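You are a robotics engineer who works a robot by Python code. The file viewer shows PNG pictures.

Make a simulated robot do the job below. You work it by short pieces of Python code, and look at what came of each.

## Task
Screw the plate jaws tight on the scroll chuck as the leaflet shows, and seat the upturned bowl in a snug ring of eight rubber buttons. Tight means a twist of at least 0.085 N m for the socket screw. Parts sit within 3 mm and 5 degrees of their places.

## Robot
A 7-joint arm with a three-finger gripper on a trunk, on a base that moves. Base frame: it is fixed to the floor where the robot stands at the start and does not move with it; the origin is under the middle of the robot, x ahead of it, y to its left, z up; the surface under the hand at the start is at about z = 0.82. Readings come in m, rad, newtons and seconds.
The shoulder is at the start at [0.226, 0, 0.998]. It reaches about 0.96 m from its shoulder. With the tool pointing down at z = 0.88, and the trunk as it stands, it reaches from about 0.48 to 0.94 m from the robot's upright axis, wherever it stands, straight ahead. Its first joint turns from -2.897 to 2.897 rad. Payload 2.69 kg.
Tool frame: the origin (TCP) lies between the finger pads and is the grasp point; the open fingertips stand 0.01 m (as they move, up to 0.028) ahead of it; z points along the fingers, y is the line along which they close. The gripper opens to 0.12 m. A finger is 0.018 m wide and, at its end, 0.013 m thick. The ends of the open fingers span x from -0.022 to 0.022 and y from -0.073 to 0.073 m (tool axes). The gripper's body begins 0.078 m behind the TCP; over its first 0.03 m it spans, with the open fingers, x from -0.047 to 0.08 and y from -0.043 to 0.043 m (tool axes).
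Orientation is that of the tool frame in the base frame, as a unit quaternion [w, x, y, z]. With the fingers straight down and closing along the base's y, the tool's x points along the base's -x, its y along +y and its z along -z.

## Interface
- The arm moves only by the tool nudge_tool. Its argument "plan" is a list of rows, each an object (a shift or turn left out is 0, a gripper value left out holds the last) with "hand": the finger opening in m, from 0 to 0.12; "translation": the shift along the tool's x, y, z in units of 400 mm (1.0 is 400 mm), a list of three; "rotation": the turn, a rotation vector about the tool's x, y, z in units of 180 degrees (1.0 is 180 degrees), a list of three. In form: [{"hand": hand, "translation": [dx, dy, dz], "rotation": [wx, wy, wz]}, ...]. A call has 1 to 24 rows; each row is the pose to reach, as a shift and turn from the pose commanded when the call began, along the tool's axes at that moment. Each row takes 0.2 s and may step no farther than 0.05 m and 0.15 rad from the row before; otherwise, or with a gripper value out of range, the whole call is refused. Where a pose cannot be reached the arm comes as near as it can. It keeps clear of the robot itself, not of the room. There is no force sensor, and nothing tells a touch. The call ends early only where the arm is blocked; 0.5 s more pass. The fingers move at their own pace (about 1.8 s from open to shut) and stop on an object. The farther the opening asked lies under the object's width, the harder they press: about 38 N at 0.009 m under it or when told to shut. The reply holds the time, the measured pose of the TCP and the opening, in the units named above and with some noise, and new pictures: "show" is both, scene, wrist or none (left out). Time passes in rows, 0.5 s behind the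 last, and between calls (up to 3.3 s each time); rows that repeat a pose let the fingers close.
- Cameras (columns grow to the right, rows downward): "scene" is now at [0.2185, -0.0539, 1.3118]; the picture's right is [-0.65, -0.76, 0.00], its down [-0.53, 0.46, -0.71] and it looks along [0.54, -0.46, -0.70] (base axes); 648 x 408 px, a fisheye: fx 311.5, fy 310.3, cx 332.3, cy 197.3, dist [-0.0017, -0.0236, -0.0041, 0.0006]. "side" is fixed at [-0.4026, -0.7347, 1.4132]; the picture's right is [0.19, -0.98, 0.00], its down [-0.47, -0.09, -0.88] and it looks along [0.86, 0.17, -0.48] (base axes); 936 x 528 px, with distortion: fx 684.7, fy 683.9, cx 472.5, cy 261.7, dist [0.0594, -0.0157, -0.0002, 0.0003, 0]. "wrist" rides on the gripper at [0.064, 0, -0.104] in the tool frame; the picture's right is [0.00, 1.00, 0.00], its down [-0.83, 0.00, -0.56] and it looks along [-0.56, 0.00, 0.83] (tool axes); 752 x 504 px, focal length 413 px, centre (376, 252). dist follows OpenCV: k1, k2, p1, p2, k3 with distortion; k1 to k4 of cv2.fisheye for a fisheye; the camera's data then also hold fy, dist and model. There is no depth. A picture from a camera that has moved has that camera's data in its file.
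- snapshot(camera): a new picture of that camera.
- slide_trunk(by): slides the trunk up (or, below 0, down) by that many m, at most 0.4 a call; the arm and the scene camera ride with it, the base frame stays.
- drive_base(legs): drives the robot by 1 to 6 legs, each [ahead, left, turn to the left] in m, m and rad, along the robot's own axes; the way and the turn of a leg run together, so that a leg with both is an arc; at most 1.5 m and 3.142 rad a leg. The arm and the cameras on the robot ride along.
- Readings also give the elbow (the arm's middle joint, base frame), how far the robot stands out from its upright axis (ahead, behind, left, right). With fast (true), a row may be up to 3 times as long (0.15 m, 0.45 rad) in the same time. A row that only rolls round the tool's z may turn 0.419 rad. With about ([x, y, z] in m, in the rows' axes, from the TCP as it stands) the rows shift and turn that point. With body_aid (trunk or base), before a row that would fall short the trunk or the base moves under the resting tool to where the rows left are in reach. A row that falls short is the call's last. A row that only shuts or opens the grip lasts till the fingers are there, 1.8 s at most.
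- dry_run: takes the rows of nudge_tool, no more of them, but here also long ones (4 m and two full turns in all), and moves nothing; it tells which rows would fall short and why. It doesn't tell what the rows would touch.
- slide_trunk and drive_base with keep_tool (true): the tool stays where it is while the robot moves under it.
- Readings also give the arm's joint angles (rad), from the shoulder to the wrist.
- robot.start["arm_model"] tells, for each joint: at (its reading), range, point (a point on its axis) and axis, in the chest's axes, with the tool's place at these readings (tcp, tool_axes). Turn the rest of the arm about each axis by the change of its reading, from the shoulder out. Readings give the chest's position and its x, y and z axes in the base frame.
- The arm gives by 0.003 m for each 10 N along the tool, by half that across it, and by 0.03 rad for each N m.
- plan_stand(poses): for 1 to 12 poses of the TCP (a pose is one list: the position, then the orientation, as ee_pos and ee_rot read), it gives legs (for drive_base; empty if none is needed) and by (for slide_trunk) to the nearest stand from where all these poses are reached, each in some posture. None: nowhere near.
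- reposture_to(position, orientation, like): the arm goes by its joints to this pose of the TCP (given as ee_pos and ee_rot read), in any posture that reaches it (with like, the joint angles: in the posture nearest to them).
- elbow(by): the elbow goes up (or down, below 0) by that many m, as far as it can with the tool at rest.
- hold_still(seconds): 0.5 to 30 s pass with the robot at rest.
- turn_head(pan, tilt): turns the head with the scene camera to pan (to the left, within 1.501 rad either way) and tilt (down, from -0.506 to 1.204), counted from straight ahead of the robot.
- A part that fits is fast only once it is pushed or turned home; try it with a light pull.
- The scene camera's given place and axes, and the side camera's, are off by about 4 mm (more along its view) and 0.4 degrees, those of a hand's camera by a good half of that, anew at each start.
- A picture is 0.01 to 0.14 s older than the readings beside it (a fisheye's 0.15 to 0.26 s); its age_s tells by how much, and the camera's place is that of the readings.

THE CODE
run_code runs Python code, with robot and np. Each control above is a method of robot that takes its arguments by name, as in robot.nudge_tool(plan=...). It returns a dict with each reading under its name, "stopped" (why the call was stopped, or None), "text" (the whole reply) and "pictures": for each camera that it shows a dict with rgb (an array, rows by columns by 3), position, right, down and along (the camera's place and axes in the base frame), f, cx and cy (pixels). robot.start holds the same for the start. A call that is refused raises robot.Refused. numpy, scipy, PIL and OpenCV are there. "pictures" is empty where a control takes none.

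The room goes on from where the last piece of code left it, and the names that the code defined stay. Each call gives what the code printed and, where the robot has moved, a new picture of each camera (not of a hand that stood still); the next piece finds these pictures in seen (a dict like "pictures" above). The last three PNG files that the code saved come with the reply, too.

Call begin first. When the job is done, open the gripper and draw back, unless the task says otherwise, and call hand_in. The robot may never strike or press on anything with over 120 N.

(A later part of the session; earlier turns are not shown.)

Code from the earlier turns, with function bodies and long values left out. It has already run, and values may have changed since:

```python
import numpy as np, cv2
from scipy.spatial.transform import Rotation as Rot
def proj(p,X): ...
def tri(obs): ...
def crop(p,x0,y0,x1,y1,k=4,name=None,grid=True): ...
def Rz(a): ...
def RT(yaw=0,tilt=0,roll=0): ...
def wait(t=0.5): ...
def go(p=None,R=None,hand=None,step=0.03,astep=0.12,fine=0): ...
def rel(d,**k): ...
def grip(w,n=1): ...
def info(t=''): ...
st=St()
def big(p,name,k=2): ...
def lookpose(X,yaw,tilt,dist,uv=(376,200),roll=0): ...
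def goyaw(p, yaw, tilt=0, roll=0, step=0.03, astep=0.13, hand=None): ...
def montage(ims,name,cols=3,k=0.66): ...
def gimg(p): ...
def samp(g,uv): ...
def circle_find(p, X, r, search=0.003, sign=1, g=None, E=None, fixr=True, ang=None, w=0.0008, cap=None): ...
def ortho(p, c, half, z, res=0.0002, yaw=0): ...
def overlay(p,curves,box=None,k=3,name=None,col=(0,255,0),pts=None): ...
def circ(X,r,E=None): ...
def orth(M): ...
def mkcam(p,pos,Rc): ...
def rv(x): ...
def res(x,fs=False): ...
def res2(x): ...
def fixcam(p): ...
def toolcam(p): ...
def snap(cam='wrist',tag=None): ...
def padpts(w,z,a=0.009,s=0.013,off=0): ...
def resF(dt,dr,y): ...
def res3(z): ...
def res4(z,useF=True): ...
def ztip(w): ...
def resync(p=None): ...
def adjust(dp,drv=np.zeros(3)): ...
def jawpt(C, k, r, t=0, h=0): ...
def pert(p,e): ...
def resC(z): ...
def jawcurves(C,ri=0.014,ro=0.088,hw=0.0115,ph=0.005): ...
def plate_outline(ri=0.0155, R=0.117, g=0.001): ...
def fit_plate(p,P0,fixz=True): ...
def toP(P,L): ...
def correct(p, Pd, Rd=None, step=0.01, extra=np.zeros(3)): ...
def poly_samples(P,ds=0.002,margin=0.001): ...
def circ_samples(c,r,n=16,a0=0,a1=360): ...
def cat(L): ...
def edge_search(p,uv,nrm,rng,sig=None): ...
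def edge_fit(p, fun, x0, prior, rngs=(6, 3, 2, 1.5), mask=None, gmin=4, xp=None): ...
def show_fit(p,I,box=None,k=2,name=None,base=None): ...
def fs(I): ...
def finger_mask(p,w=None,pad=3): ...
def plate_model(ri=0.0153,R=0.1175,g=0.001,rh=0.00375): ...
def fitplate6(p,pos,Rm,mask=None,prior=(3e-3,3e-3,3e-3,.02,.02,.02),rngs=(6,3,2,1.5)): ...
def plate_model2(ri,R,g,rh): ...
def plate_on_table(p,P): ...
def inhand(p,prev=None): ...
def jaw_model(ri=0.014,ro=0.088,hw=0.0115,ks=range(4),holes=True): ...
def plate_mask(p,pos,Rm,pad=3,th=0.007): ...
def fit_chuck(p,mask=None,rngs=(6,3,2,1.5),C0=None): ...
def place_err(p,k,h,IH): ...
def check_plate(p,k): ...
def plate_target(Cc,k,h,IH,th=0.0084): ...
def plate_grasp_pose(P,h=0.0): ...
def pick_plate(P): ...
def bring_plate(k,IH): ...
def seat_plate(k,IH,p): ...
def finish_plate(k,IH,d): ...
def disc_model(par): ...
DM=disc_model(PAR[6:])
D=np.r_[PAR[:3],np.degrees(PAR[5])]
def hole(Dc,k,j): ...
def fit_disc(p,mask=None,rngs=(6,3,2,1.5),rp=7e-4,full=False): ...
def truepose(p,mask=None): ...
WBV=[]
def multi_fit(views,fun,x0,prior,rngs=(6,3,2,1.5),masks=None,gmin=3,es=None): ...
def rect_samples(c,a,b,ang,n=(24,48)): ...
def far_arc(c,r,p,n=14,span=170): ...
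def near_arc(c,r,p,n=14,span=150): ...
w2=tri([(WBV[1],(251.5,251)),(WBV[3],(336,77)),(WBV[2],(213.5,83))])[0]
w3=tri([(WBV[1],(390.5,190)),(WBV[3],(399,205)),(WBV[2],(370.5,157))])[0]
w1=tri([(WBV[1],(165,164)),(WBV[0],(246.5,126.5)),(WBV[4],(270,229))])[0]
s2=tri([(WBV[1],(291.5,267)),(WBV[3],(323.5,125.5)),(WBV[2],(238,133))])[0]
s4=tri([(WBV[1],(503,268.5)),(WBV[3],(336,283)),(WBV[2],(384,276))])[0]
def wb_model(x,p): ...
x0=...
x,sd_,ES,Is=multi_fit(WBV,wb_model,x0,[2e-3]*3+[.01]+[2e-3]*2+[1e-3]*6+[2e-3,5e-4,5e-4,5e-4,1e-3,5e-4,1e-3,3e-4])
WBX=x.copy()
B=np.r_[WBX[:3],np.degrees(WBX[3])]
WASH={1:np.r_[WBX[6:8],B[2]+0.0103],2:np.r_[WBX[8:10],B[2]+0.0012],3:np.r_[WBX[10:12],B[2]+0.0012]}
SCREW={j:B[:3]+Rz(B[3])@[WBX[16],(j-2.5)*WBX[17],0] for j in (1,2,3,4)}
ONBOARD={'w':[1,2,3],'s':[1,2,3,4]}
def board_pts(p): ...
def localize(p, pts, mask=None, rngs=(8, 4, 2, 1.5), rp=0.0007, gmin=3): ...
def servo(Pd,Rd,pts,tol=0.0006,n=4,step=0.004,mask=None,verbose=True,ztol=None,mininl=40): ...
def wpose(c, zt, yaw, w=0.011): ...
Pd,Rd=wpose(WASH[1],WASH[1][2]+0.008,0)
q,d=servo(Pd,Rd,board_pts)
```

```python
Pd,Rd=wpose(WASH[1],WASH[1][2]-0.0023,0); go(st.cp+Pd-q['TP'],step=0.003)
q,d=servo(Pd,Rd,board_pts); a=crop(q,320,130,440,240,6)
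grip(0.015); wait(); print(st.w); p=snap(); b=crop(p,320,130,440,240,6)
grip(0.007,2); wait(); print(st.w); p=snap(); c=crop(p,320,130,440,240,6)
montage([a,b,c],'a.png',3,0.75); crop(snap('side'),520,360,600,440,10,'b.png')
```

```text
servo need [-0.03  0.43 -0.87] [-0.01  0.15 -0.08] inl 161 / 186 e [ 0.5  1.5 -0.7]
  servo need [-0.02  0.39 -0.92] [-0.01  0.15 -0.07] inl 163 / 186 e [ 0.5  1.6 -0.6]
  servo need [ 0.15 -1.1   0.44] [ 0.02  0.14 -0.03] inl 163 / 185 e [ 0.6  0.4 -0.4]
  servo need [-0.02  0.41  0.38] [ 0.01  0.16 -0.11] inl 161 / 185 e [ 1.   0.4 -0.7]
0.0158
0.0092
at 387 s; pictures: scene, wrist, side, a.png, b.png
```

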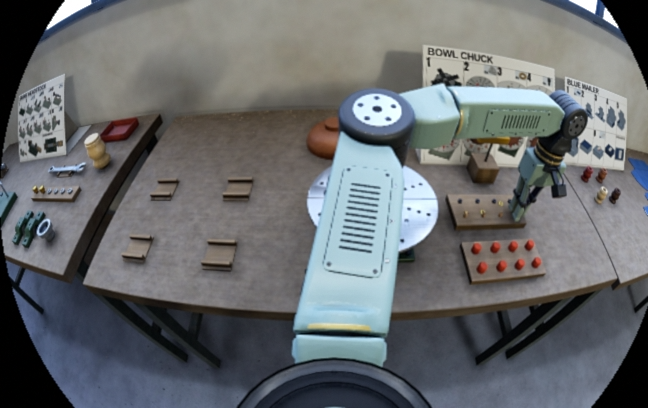

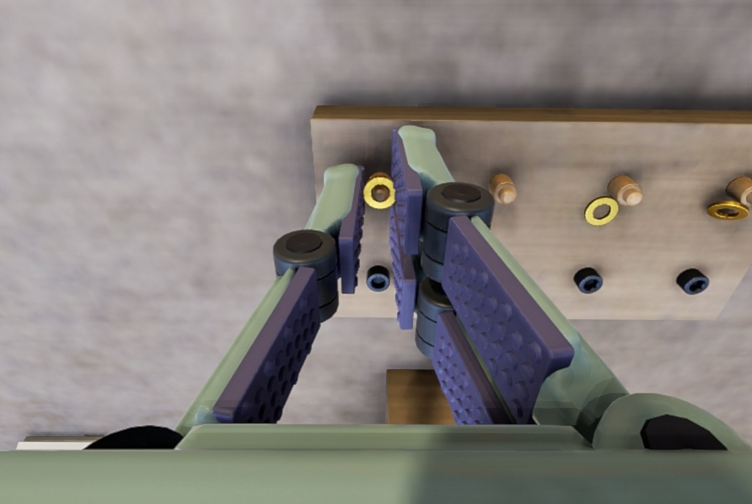

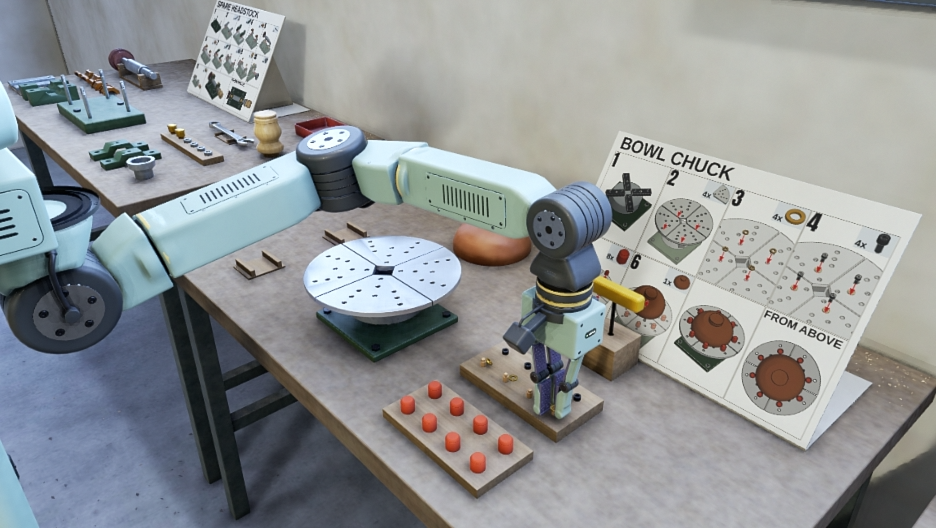

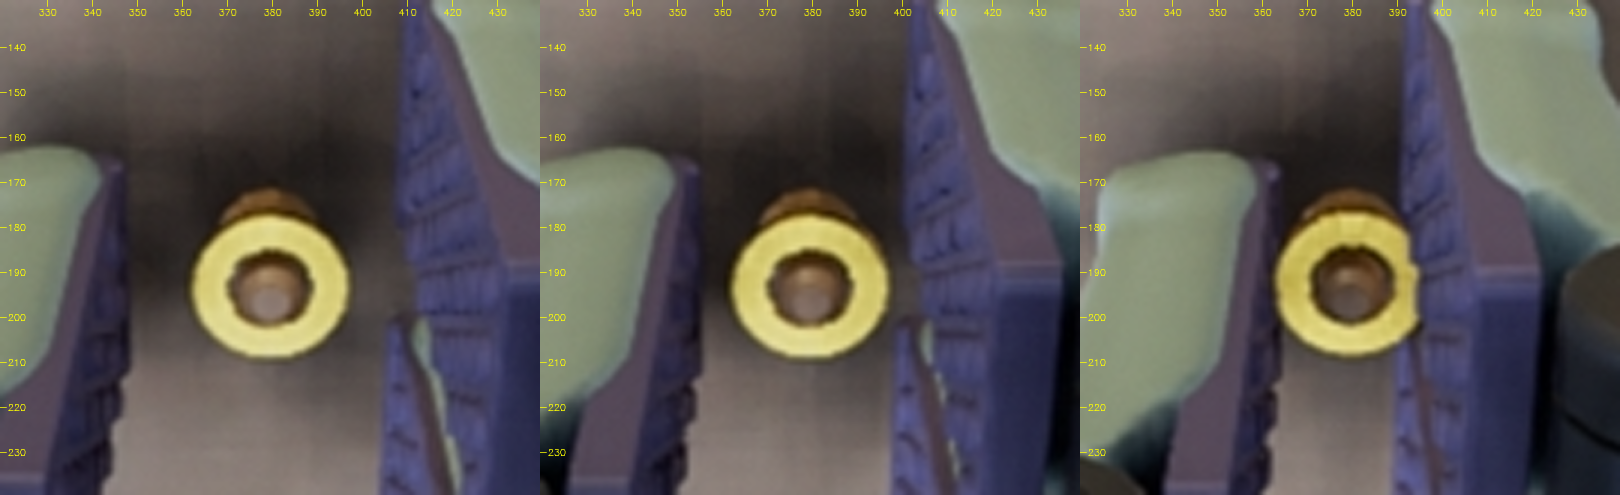

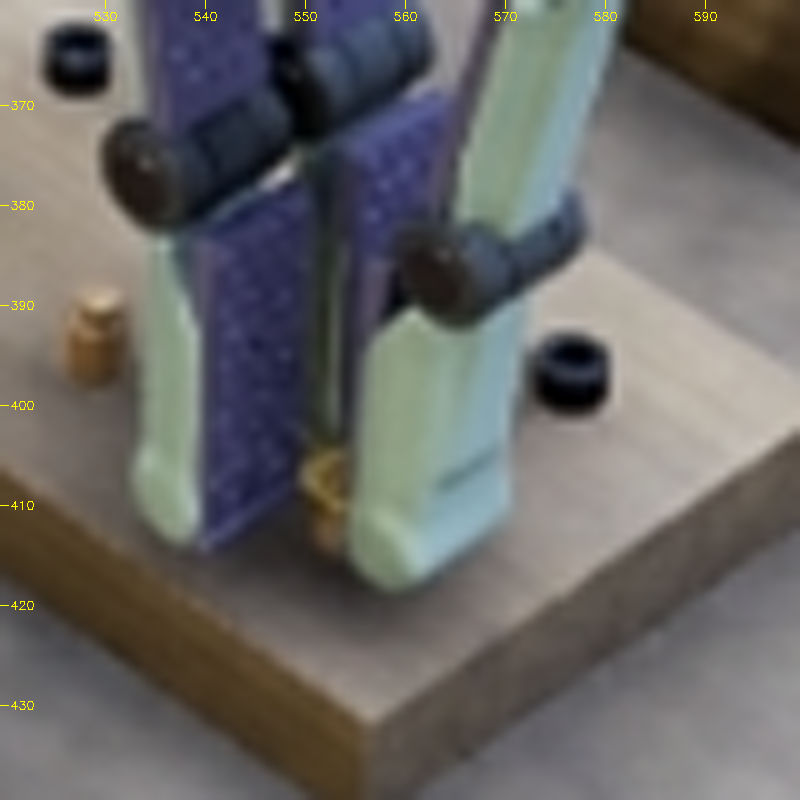

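```python
def held_washer(p,c0=None,verbose=True):
    tc=toolcam(p); c0=np.array([0.0003,0.001,0.0243]) if c0 is None else c0
    Xo=cat([circ_samples([0,0,0],0.00585,28),circ_samples([0,0,0],0.00335,16)])
    keep=Xo[0][:,1]<0.0038; X,T_=Xo[0][keep],Xo[1][keep]
    def fun(x):
        R=rv([x[3],x[4],0]); return tc,x[:3]+X@R.T,T_@R.T
    x,I=edge_fit(tc,fun,np.r_[c0,0,0],[1.5e-3,1e-3,5e-4,.1,.1],rngs=(5,3,1.5,1.5))
    if verbose: print('washer in hand',np.round(x[:3]*1e3,2),'tilt',np.round(np.degrees(x[3:]),1),fs(I),'w',p['w'])
    return x,I
x,I=held_washer(p); a=crop(p,340,150,420,230,6)
rel([0,0,0.008],step=0.002); wait(); p=snap(); x,I=held_washer(p); b=crop(p,340,150,420,230,6)
rel([0,0,0.03],step=0.008); wait(); p=snap(); x,I=held_washer(p); c=show_fit(p,I,(340,150,420,230),6)
montage([a,b,c],'a.png',3,1)
```

```text
washer in hand [ 0.24  0.85 24.31] tilt [ 1.  -1.6] n 36/36 inl 36 med 0.08 sd [ 0.23  0.06  0.48 45.15 26.93] w 0.0092
washer in hand [ 0.26  0.84 24.33] tilt [ 1.1 -0.4] n 36/36 inl 36 med 0.11 sd [ 0.24  0.06  0.48 44.13 26.42] w 0.0092
washer in hand [ 0.3   0.83 24.28] tilt [0.9 0. ] n 36/36 inl 34 med 0.22 sd [ 0.24  0.07  0.48 47.71 26.85] w 0.0092
at 391 s; pictures: scene, wrist, side, a.png
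```

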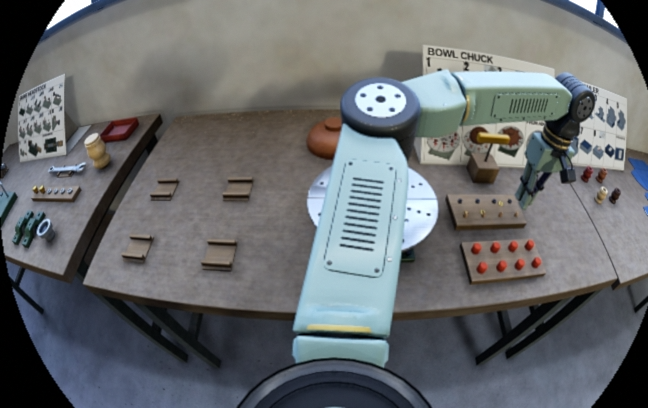

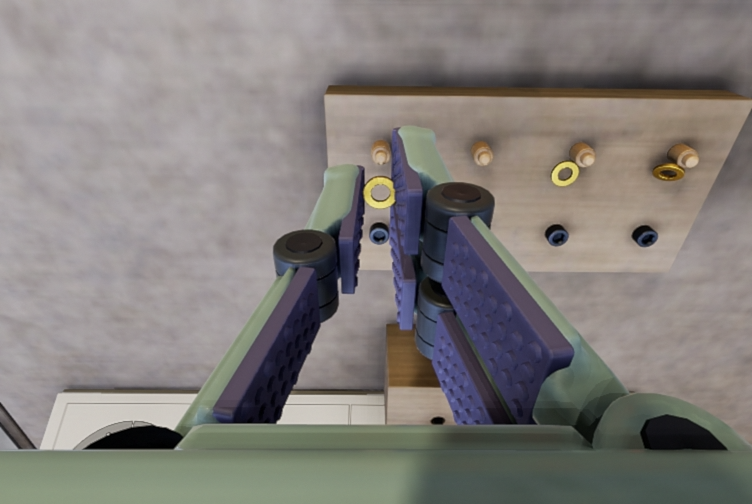

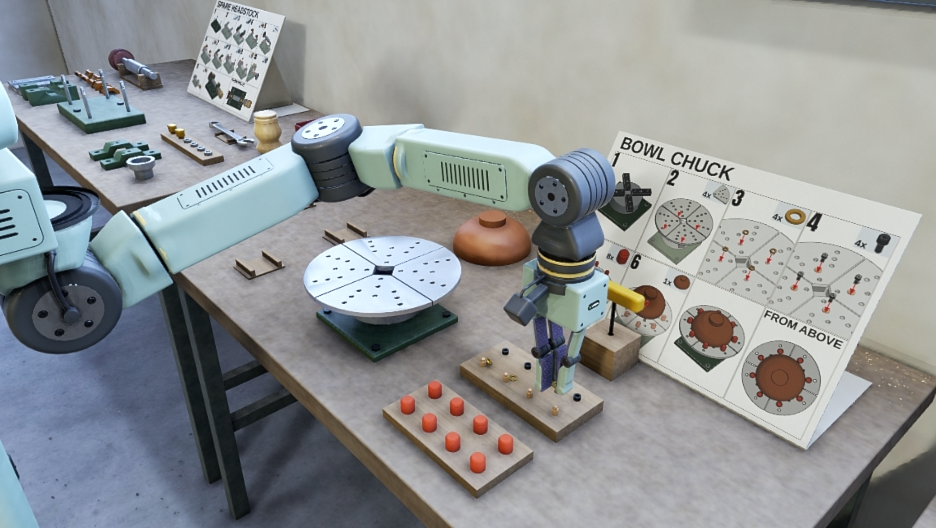

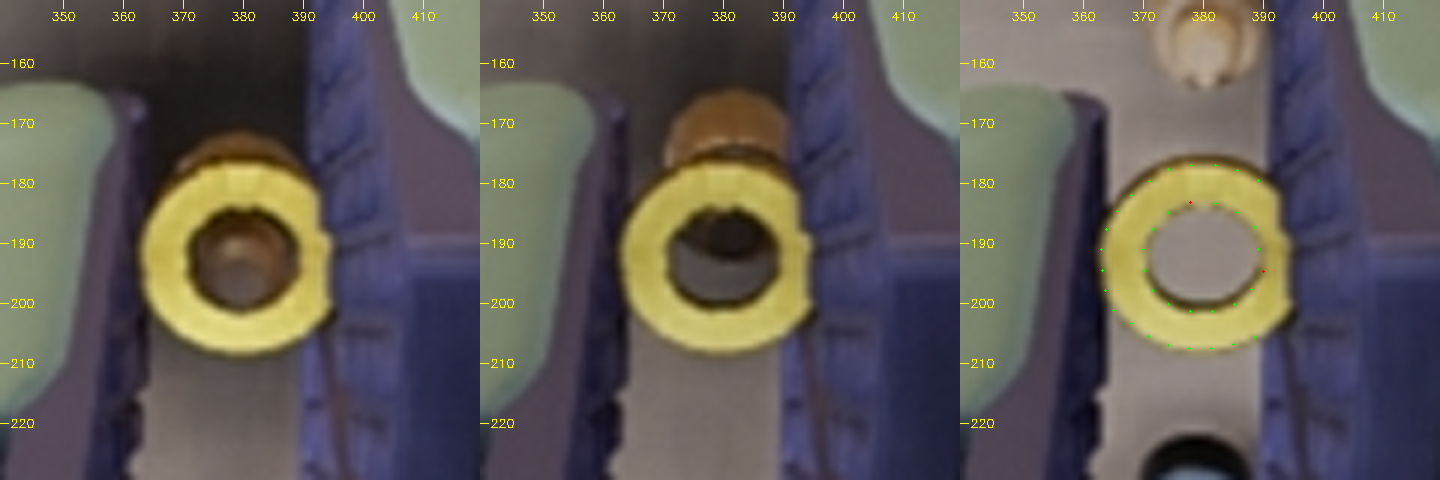

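```python
HW=np.array([0.0003,0.00084,0.0243]); ONBOARD['w'].remove(1)
def to_disc(xy,yaw=0,z=0.985):
    go([st.cp[0],st.cp[1],max(z,st.cp[2])],step=0.02); goyaw([xy[0],xy[1],z],yaw,0,step=0.025)
def center_mask(p,r=22,c=(380,192)):
    M=np.zeros(p['rgb'].shape[:2],np.uint8); cv2.circle(M,c,r,1,-1); return M>0
DONE={'w':[],'s':[],'b':[]}
def disc_pts(p):
    X,T_=DM; X=D[:3]+X@Rz(D[3]).T; T_=T_@Rz(D[3]).T; keep=np.ones(len(X),bool)
    for k in DONE['w']: keep&=np.linalg.norm(X-hole(D,k,1),axis=1)>0.005
    return X[keep],T_[keep]
def place_pose(c,zt,yaw,HW,w=0.0092):
    R=RT(yaw); return np.array([c[0],c[1],zt+ztip(w)])-R@[HW[0],HW[1],0],R
k=0; h=hole(D,k,1); to_disc(h); Pd,Rd=place_pose(h,D[2]+0.003,0,HW); go(Pd+[0,0,0.008],Rd,step=0.012)
q,d=servo(Pd,Rd,disc_pts,mask=center_mask); x,I=held_washer(q); show_fit(q,q['I'],name='a.png')
```

```text
servo need [ 0.24  0.36 -7.6 ] [-0.02  0.1  -0.03] inl 284 / 412 e [-0.2 -0.8  0.1]
  servo need [-0.04  0.47 -0.31] [-0.08  0.07 -0.  ] inl 243 / 383 e [-1.5 -0.1 -0.8]
washer in hand [ 0.25  0.84 24.33] tilt [ 0.7 -2.9] n 36/36 inl 36 med 0.18 sd [ 0.24  0.06  0.48 49.9  30.6 ] w 0.0092
at 399 s; pictures: scene, wrist, side, a.png
```

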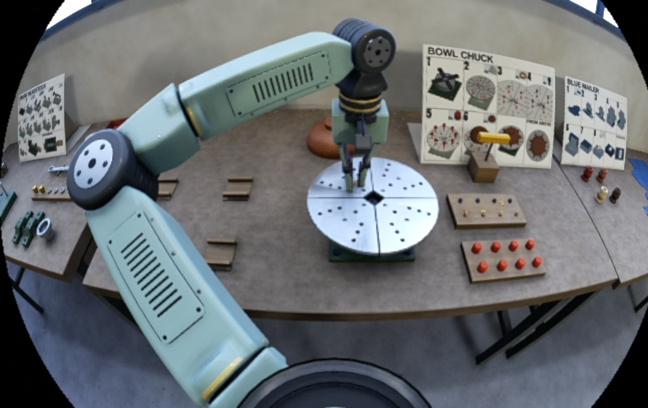

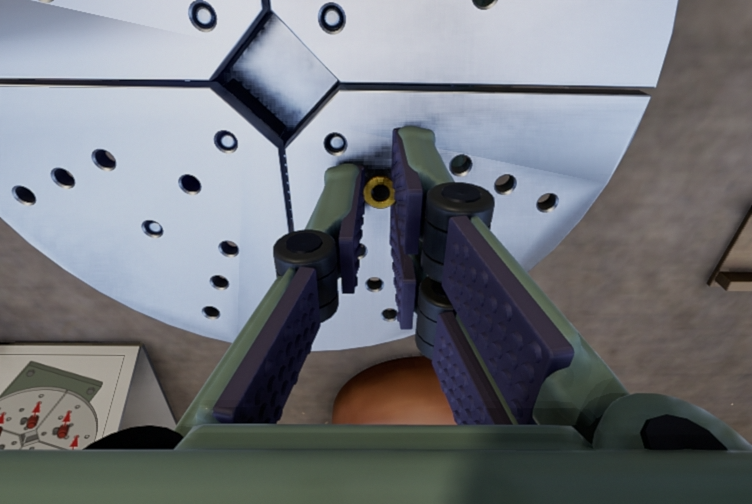

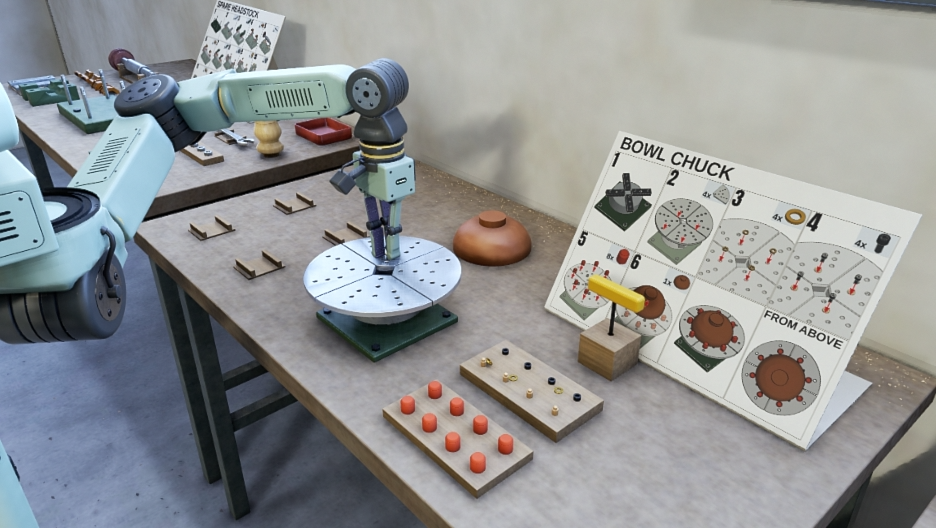

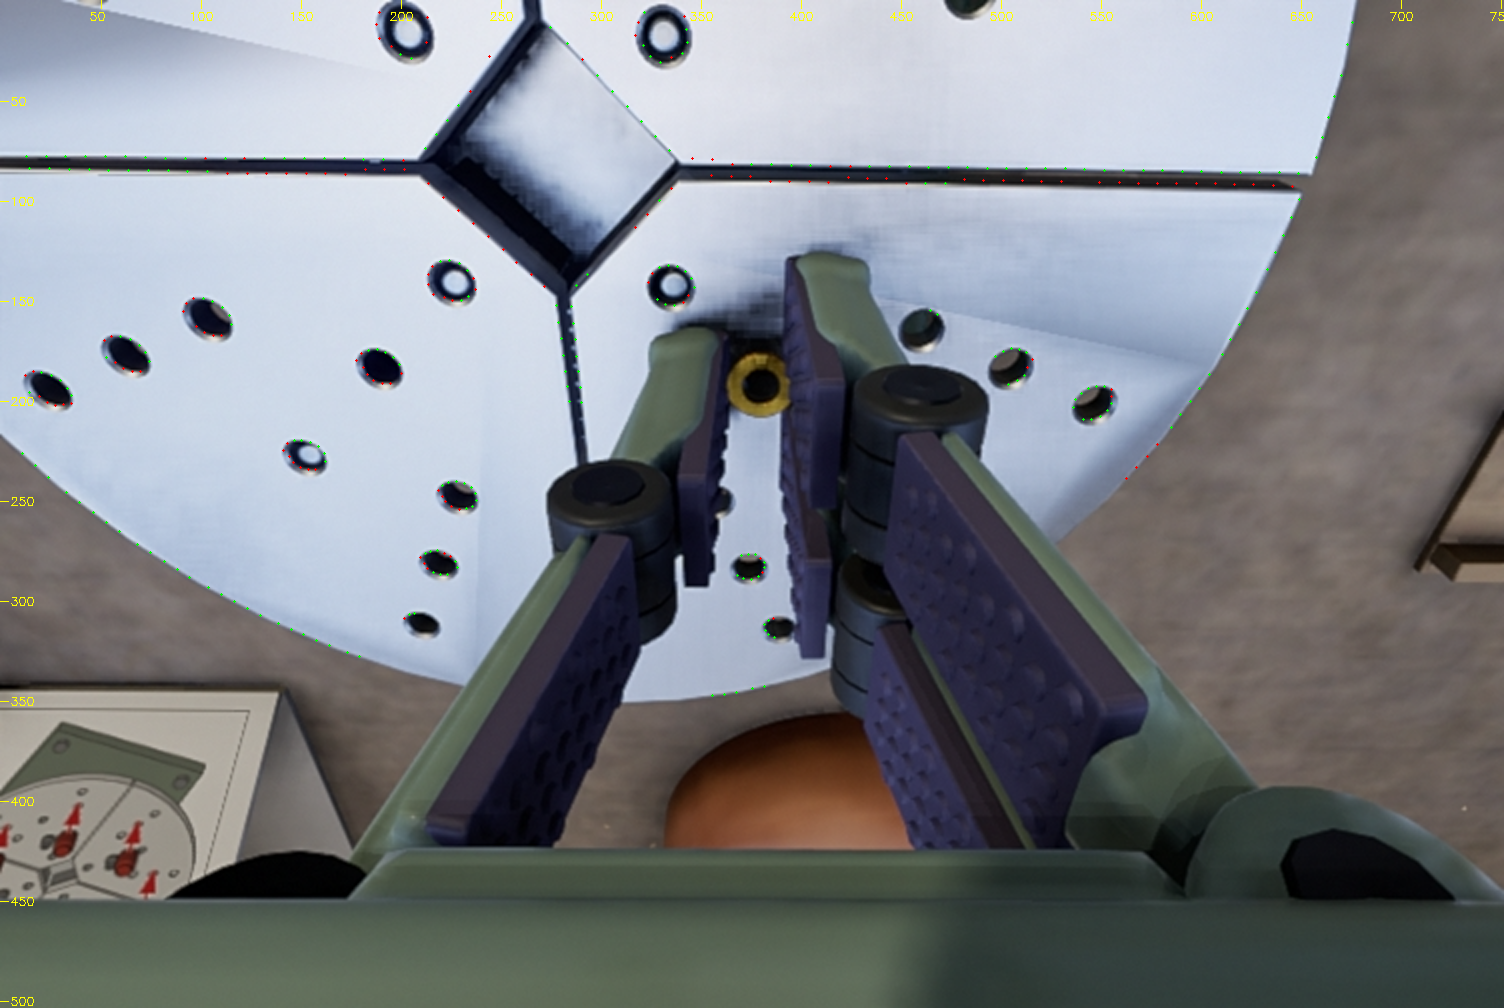

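```python
Pd,Rd=place_pose(h,D[2]+0.0005,0,HW); go(st.cp+Pd-q['TP'],step=0.002)
q,d=servo(Pd,Rd,disc_pts,mask=center_mask,n=3,ztol=0.0007); a=crop(q,340,150,420,230,6)
grip(0.015,2); wait(); p=snap(); b=crop(p,340,150,420,230,6); print(st.w)
rel([0,0,0.006],step=0.002); grip(0.03); rel([0,0,0.008],step=0.004); wait(); p=snap()
def washer_off(p,k,show=True):
    q=localize(p,disc_pts,center_mask(p,22,tuple(int(v) for v in proj(p,hole(D,k,1))))); h=hole(D,k,1)+[0,0,0.0013]
    X,T_=cat([circ_samples([0,0,0],0.00585,32),circ_samples([0,0,0],0.00335,16)])
    x,I=edge_fit(q,lambda x:(q,h+[x[0],x[1],0]+X,T_),[0,0],[1.5e-3]*2,rngs=(6,3,1.5))
    print('washer',k,'off',np.round(x*1e3,2),fs(I)); u=proj(q,h)
    return x,overlay(q,[circ(hole(D,k,1),0.0033)],(u[0]-40,u[1]-40,u[0]+40,u[1]+40),6)
x,c=washer_off(p,0); montage([a,b,c],'a.png',3,1)
```

```text
servo need [ 0.2   0.47 -2.48] [-0.11  0.17 -0.01] inl 248 / 376 e [-1.5 -0.1 -0.9]
  servo need [ 0.2   0.45 -2.5 ] [-0.04  0.08 -0.  ] inl 253 / 379 e [-1.5 -0.2 -0.8]
  servo need [ 0.12  0.43 -2.45] [-0.04  0.07 -0.  ] inl 241 / 375 e [-1.5 -0.1 -0.8]
  servo need [ 0.26  0.52 -2.51] [-0.09  0.07 -0.  ] inl 263 / 395 e [-1.5 -0.2 -0.7]
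0.015
washer 0 off [ 0.49 -0.33] n 48/48 inl 46 med 0.33 sd [0.06 0.06]
at 407 s; pictures: scene, wrist, side, a.png
```

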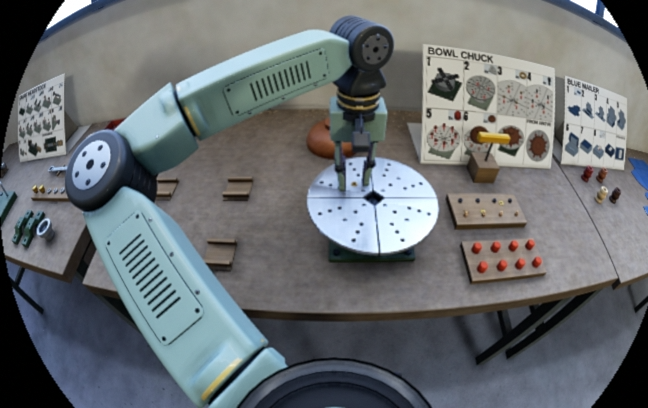

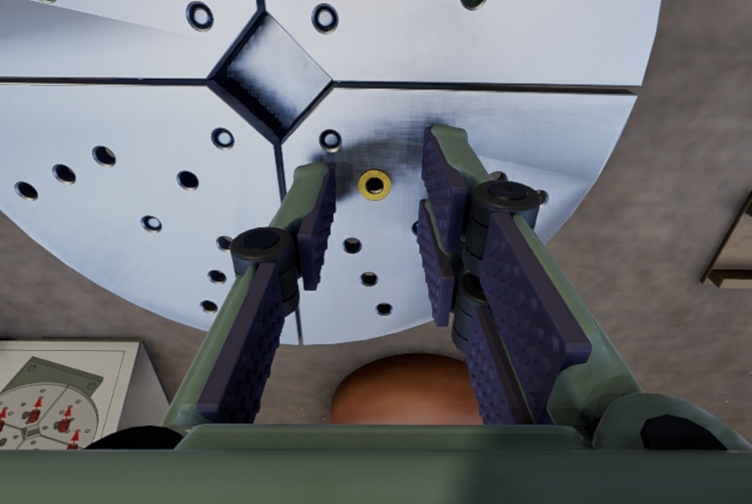

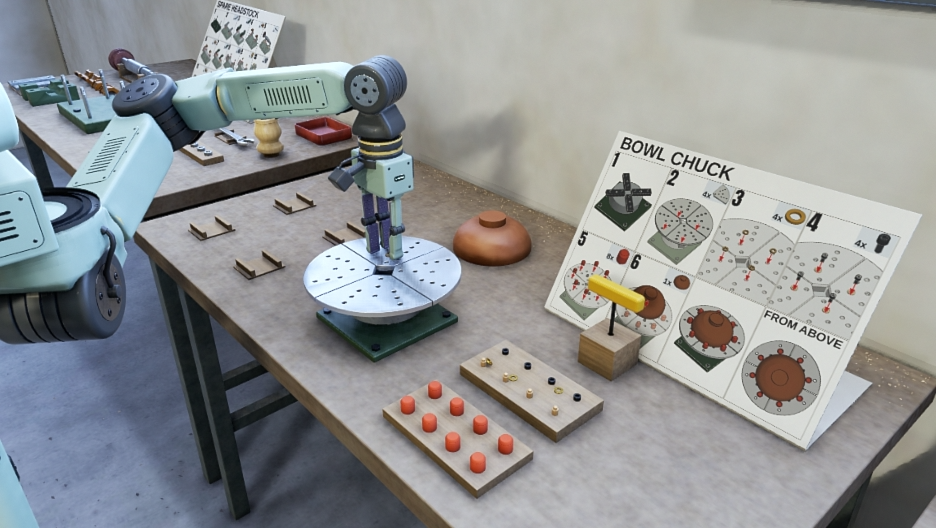

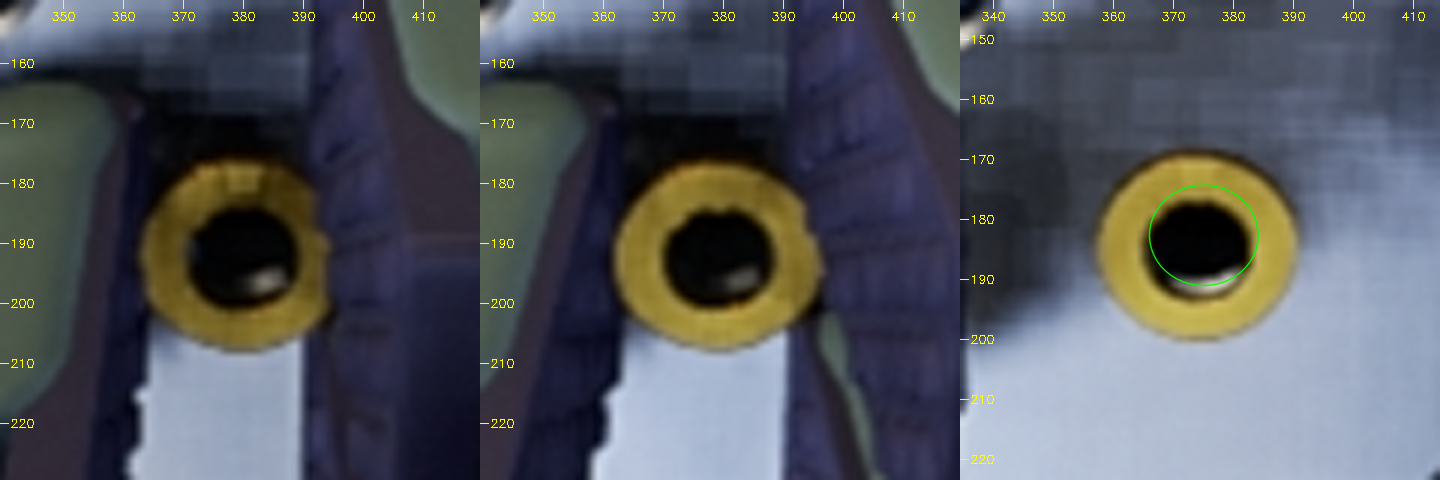

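```python
DONE['w'].append(0)
def touch(pts,Pd,mask=None,maxd=0.008,thr=0.0016,step=0.001,lat=0.5,verbose=True):
    # steps down until the real height lags the commanded one; keeps x,y on Pd
    wait(); p=snap(); q=localize(p,pts,mask(p) if mask else None); z0=q['TP'][2]; c0=st.cp[2]; zs=[z0]
    while c0-st.cp[2]<maxd:
        d=np.array(Pd)-q['TP']; d[2]=-step; d[:2]=np.where(abs(d[:2])>0.0006,d[:2]*lat,0) if (c0-st.cp[2])-(z0-q['TP'][2])<0.0007 else 0
        rel(d); wait(); p=snap(); q=localize(p,pts,mask(p) if mask else None); zs.append(q['TP'][2])
        lag=(c0-st.cp[2])-(z0-q['TP'][2])
        if verbose: print('  touch cmd %.1f real %.2f lag %.2f'%((c0-st.cp[2])*1e3,(z0-q['TP'][2])*1e3,lag*1e3),np.round((q['TP']-Pd)*1e3,2),q['I']['inl'])
        if lag>thr and len(zs)>2 and zs[-3]-zs[-1]<0.0005: return q,lag
    return q,None
rel([0,0,0.04],step=0.02); goyaw([0.665,-0.36,0.98],90,0,hand=0.02)
Pd,Rd=wpose(WASH[2],B[2]+0.009,90); go(Pd+[0,0,0.012],Rd,step=0.015)
q,d=servo(Pd,Rd,board_pts); show_fit(q,q['I'],name='a.png')
```

```text
servo need [ -1.    -0.58 -12.11] [-0.13  0.19  0.17] inl 181 / 212 e [-0.9  0.7 -0.2]
  servo need [ 0.82 -0.34  0.21] [-0.21  0.23  0.03] inl 187 / 199 e [ 0.   1.3 -0.3]
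  servo need [ 0.83 -0.34  0.13] [-0.21  0.23  0.03] inl 180 / 200 e [ 0.   1.3 -0.2]
  servo need [-1.15  0.96 -0.73] [0.04 0.14 0.12] inl 188 / 196 e [0.4 1.5 1. ]
  servo need [-0.15 -0.34  0.08] [-0.19  0.21  0.09] inl 184 / 202 e [-0.8  0.4 -1.1]
at 418 s; pictures: scene, wrist, side, a.png
```

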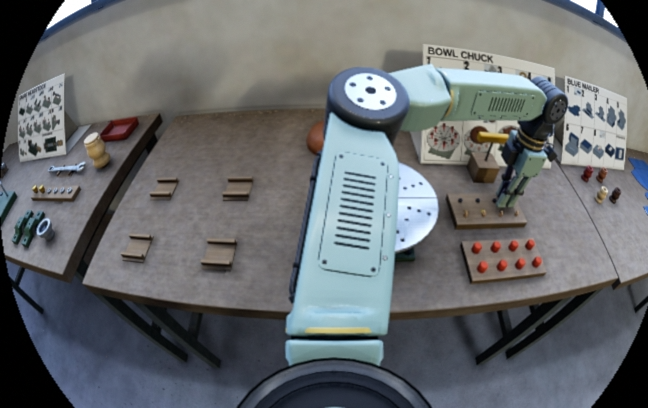

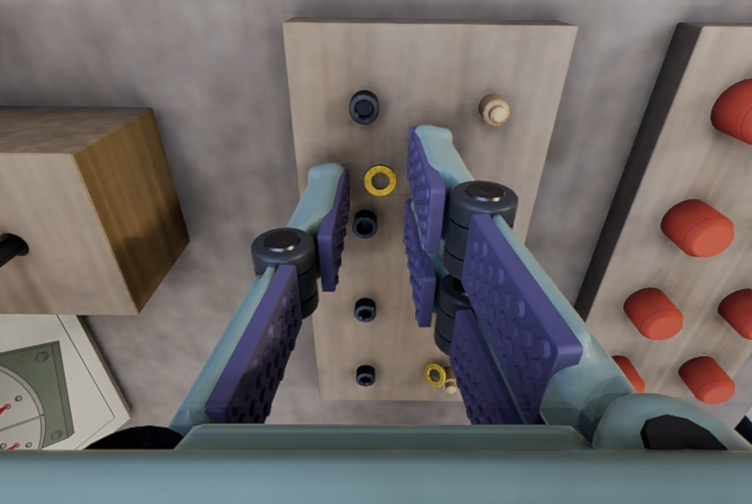

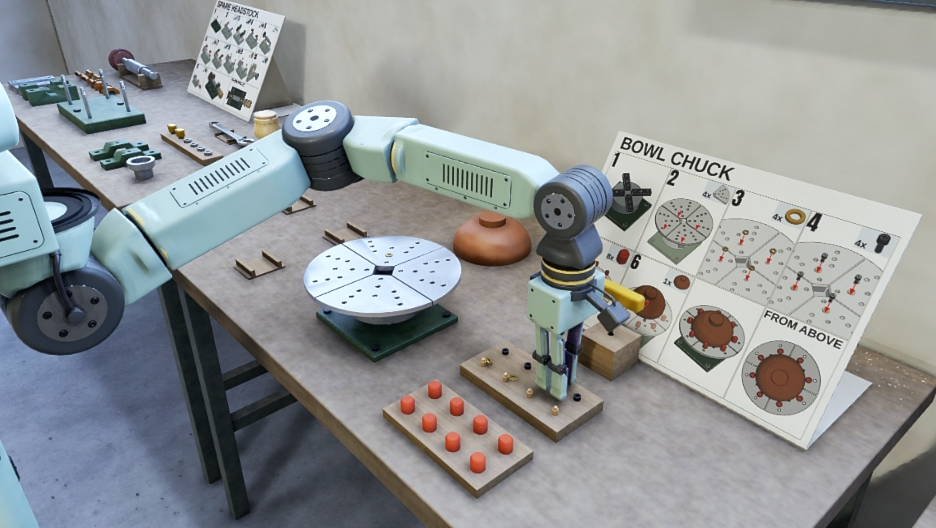

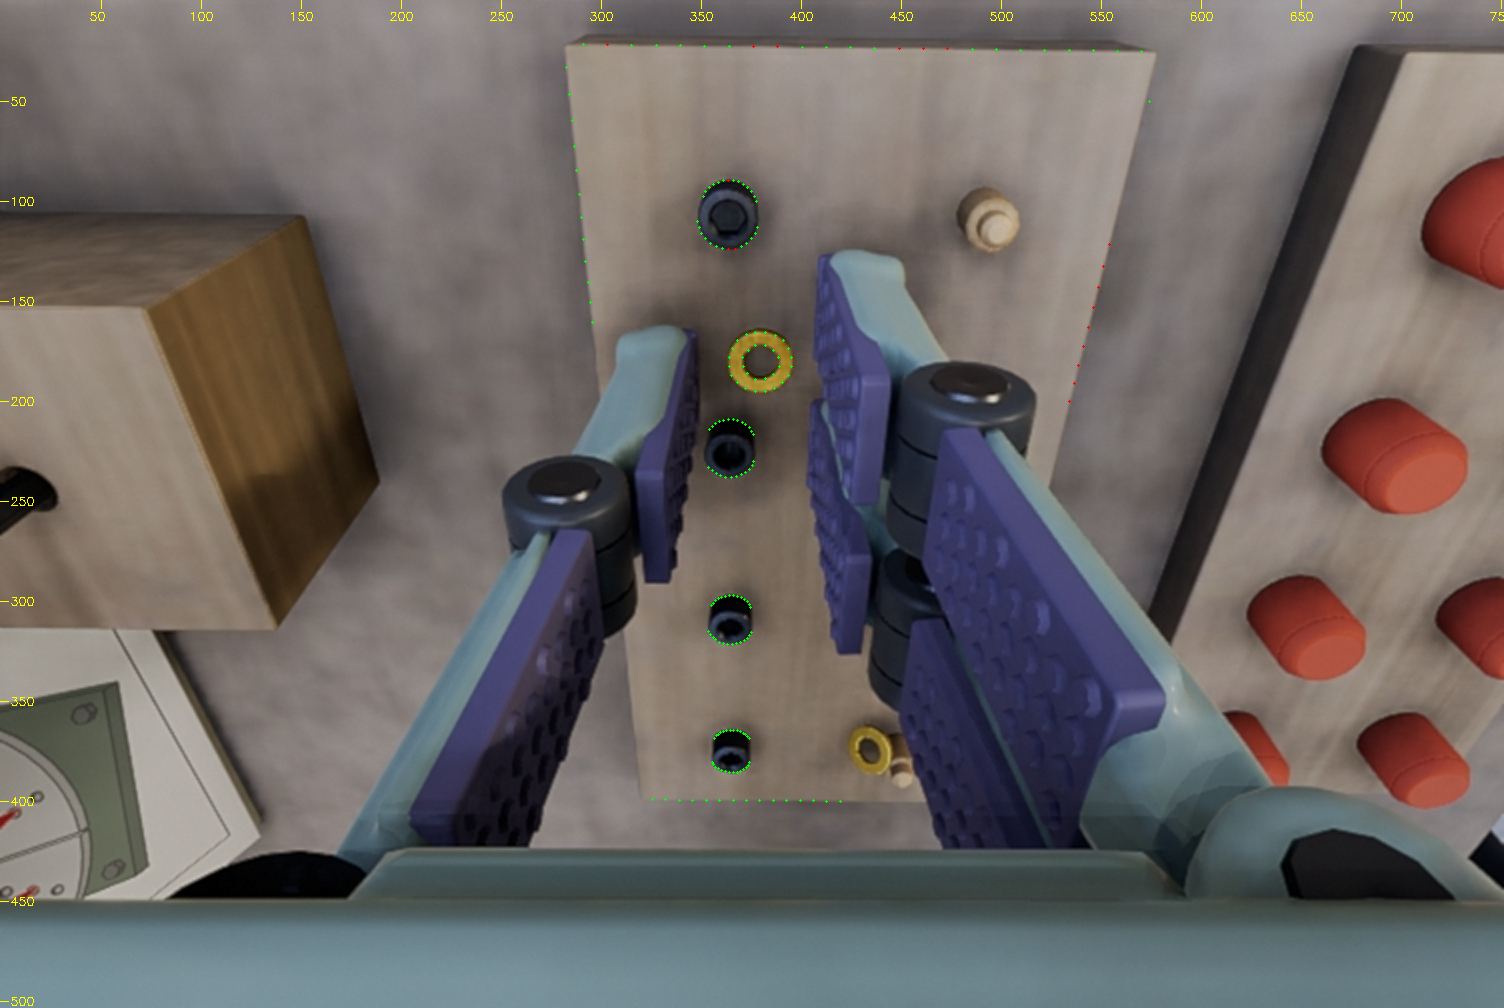

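```python
Pd,Rd=wpose(WASH[2],B[2],90,w=0.02)
rel([0,0,-0.003])
q,lag=touch(board_pts,Pd,maxd=0.009); print(lag)
crop(q,300,110,470,250,8,'a.png'); crop(snap('side'),515,350,595,420,12,'b.png')
```

```text
touch cmd 1.0 real 1.12 lag -0.12 [0.18 0.41 3.92] 188
  touch cmd 2.0 real 1.58 lag 0.42 [0.12 0.13 3.46] 170
  touch cmd 3.0 real 3.07 lag -0.07 [0.1  0.09 1.97] 178
  touch cmd 4.0 real 3.17 lag 0.83 [-0.04  0.26  1.87] 172
  touch cmd 5.0 real 3.14 lag 1.86 [-0.03  0.23  1.9 ] 174
0.0018601514781563244
at 424 s; pictures: scene, wrist, side, a.png, b.png
```

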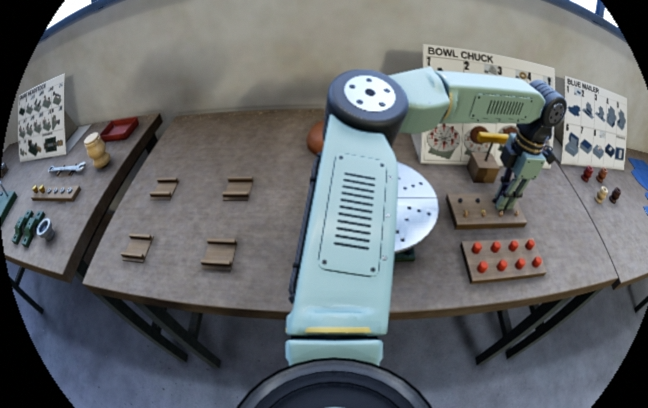

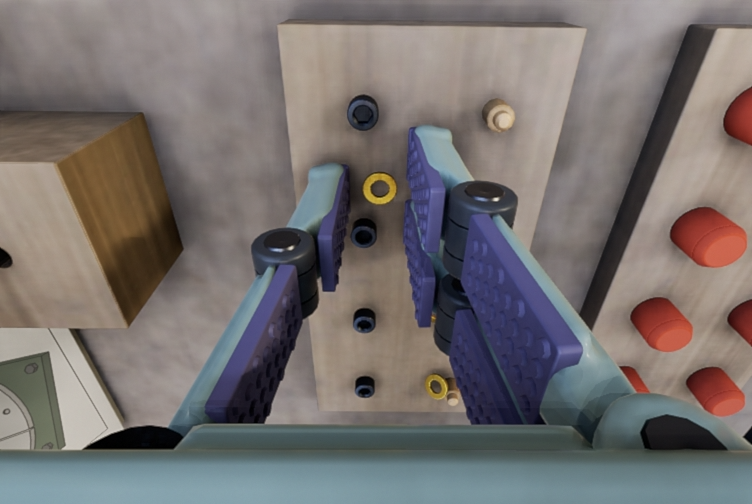

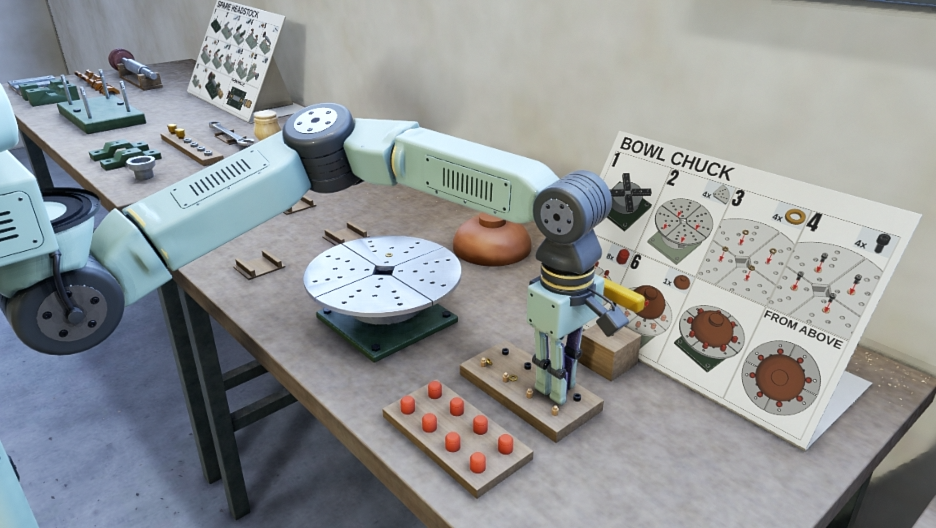

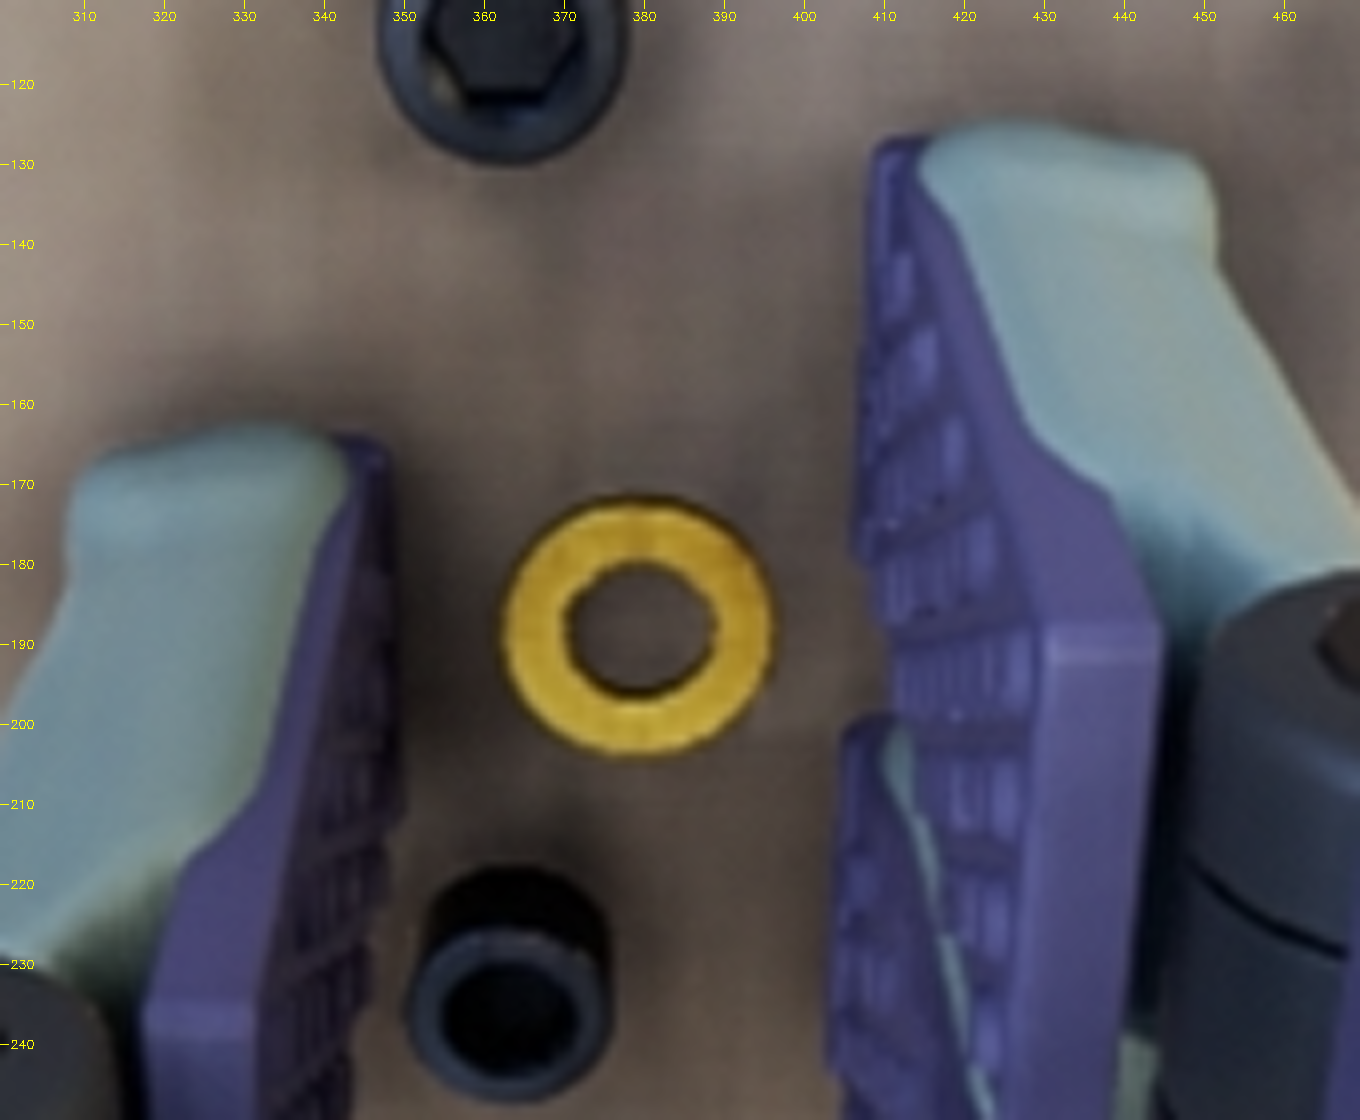

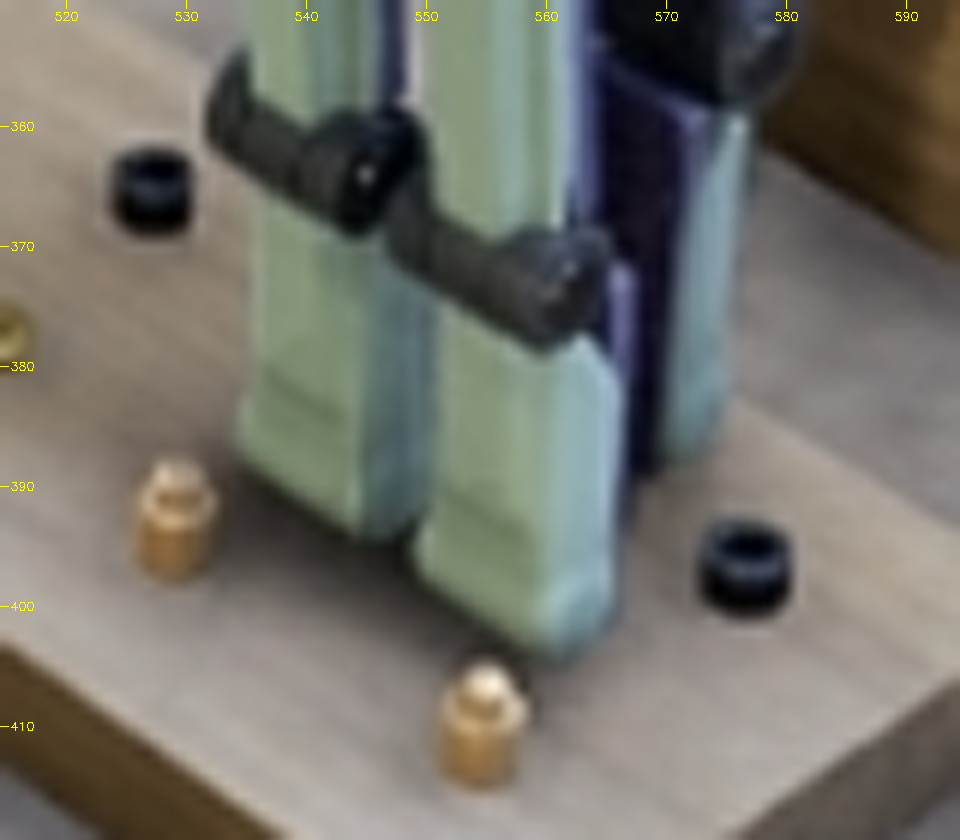

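```python
rel([0,0,0.001]); wait()
grip(0.015); wait(); p=snap(); q=localize(p,board_pts); print(st.w,(q['TP']-Pd)*1e3); a=crop(p,330,140,430,240,5)
grip(0.007,2); wait(); p=snap(); q=localize(p,board_pts); print(st.w,(q['TP']-Pd)*1e3); b=crop(p,330,140,430,240,5)
x,I=held_washer(p,np.array([0.0003,0.001,0.0277]))
montage([a,b],'a.png',2,1.4)
```

```text
0.0142 [-1.0079  0.427   1.0509]
0.0064 [-1.3295  0.6575  1.4695]
washer in hand [ 0.47  0.62 27.75] tilt [-1.5 -1.4] n 35/36 inl 30 med 0.17 sd [ 0.23  0.08  0.49 56.87 29.41] w 0.0064
at 432 s; pictures: scene, wrist, side, a.png
```

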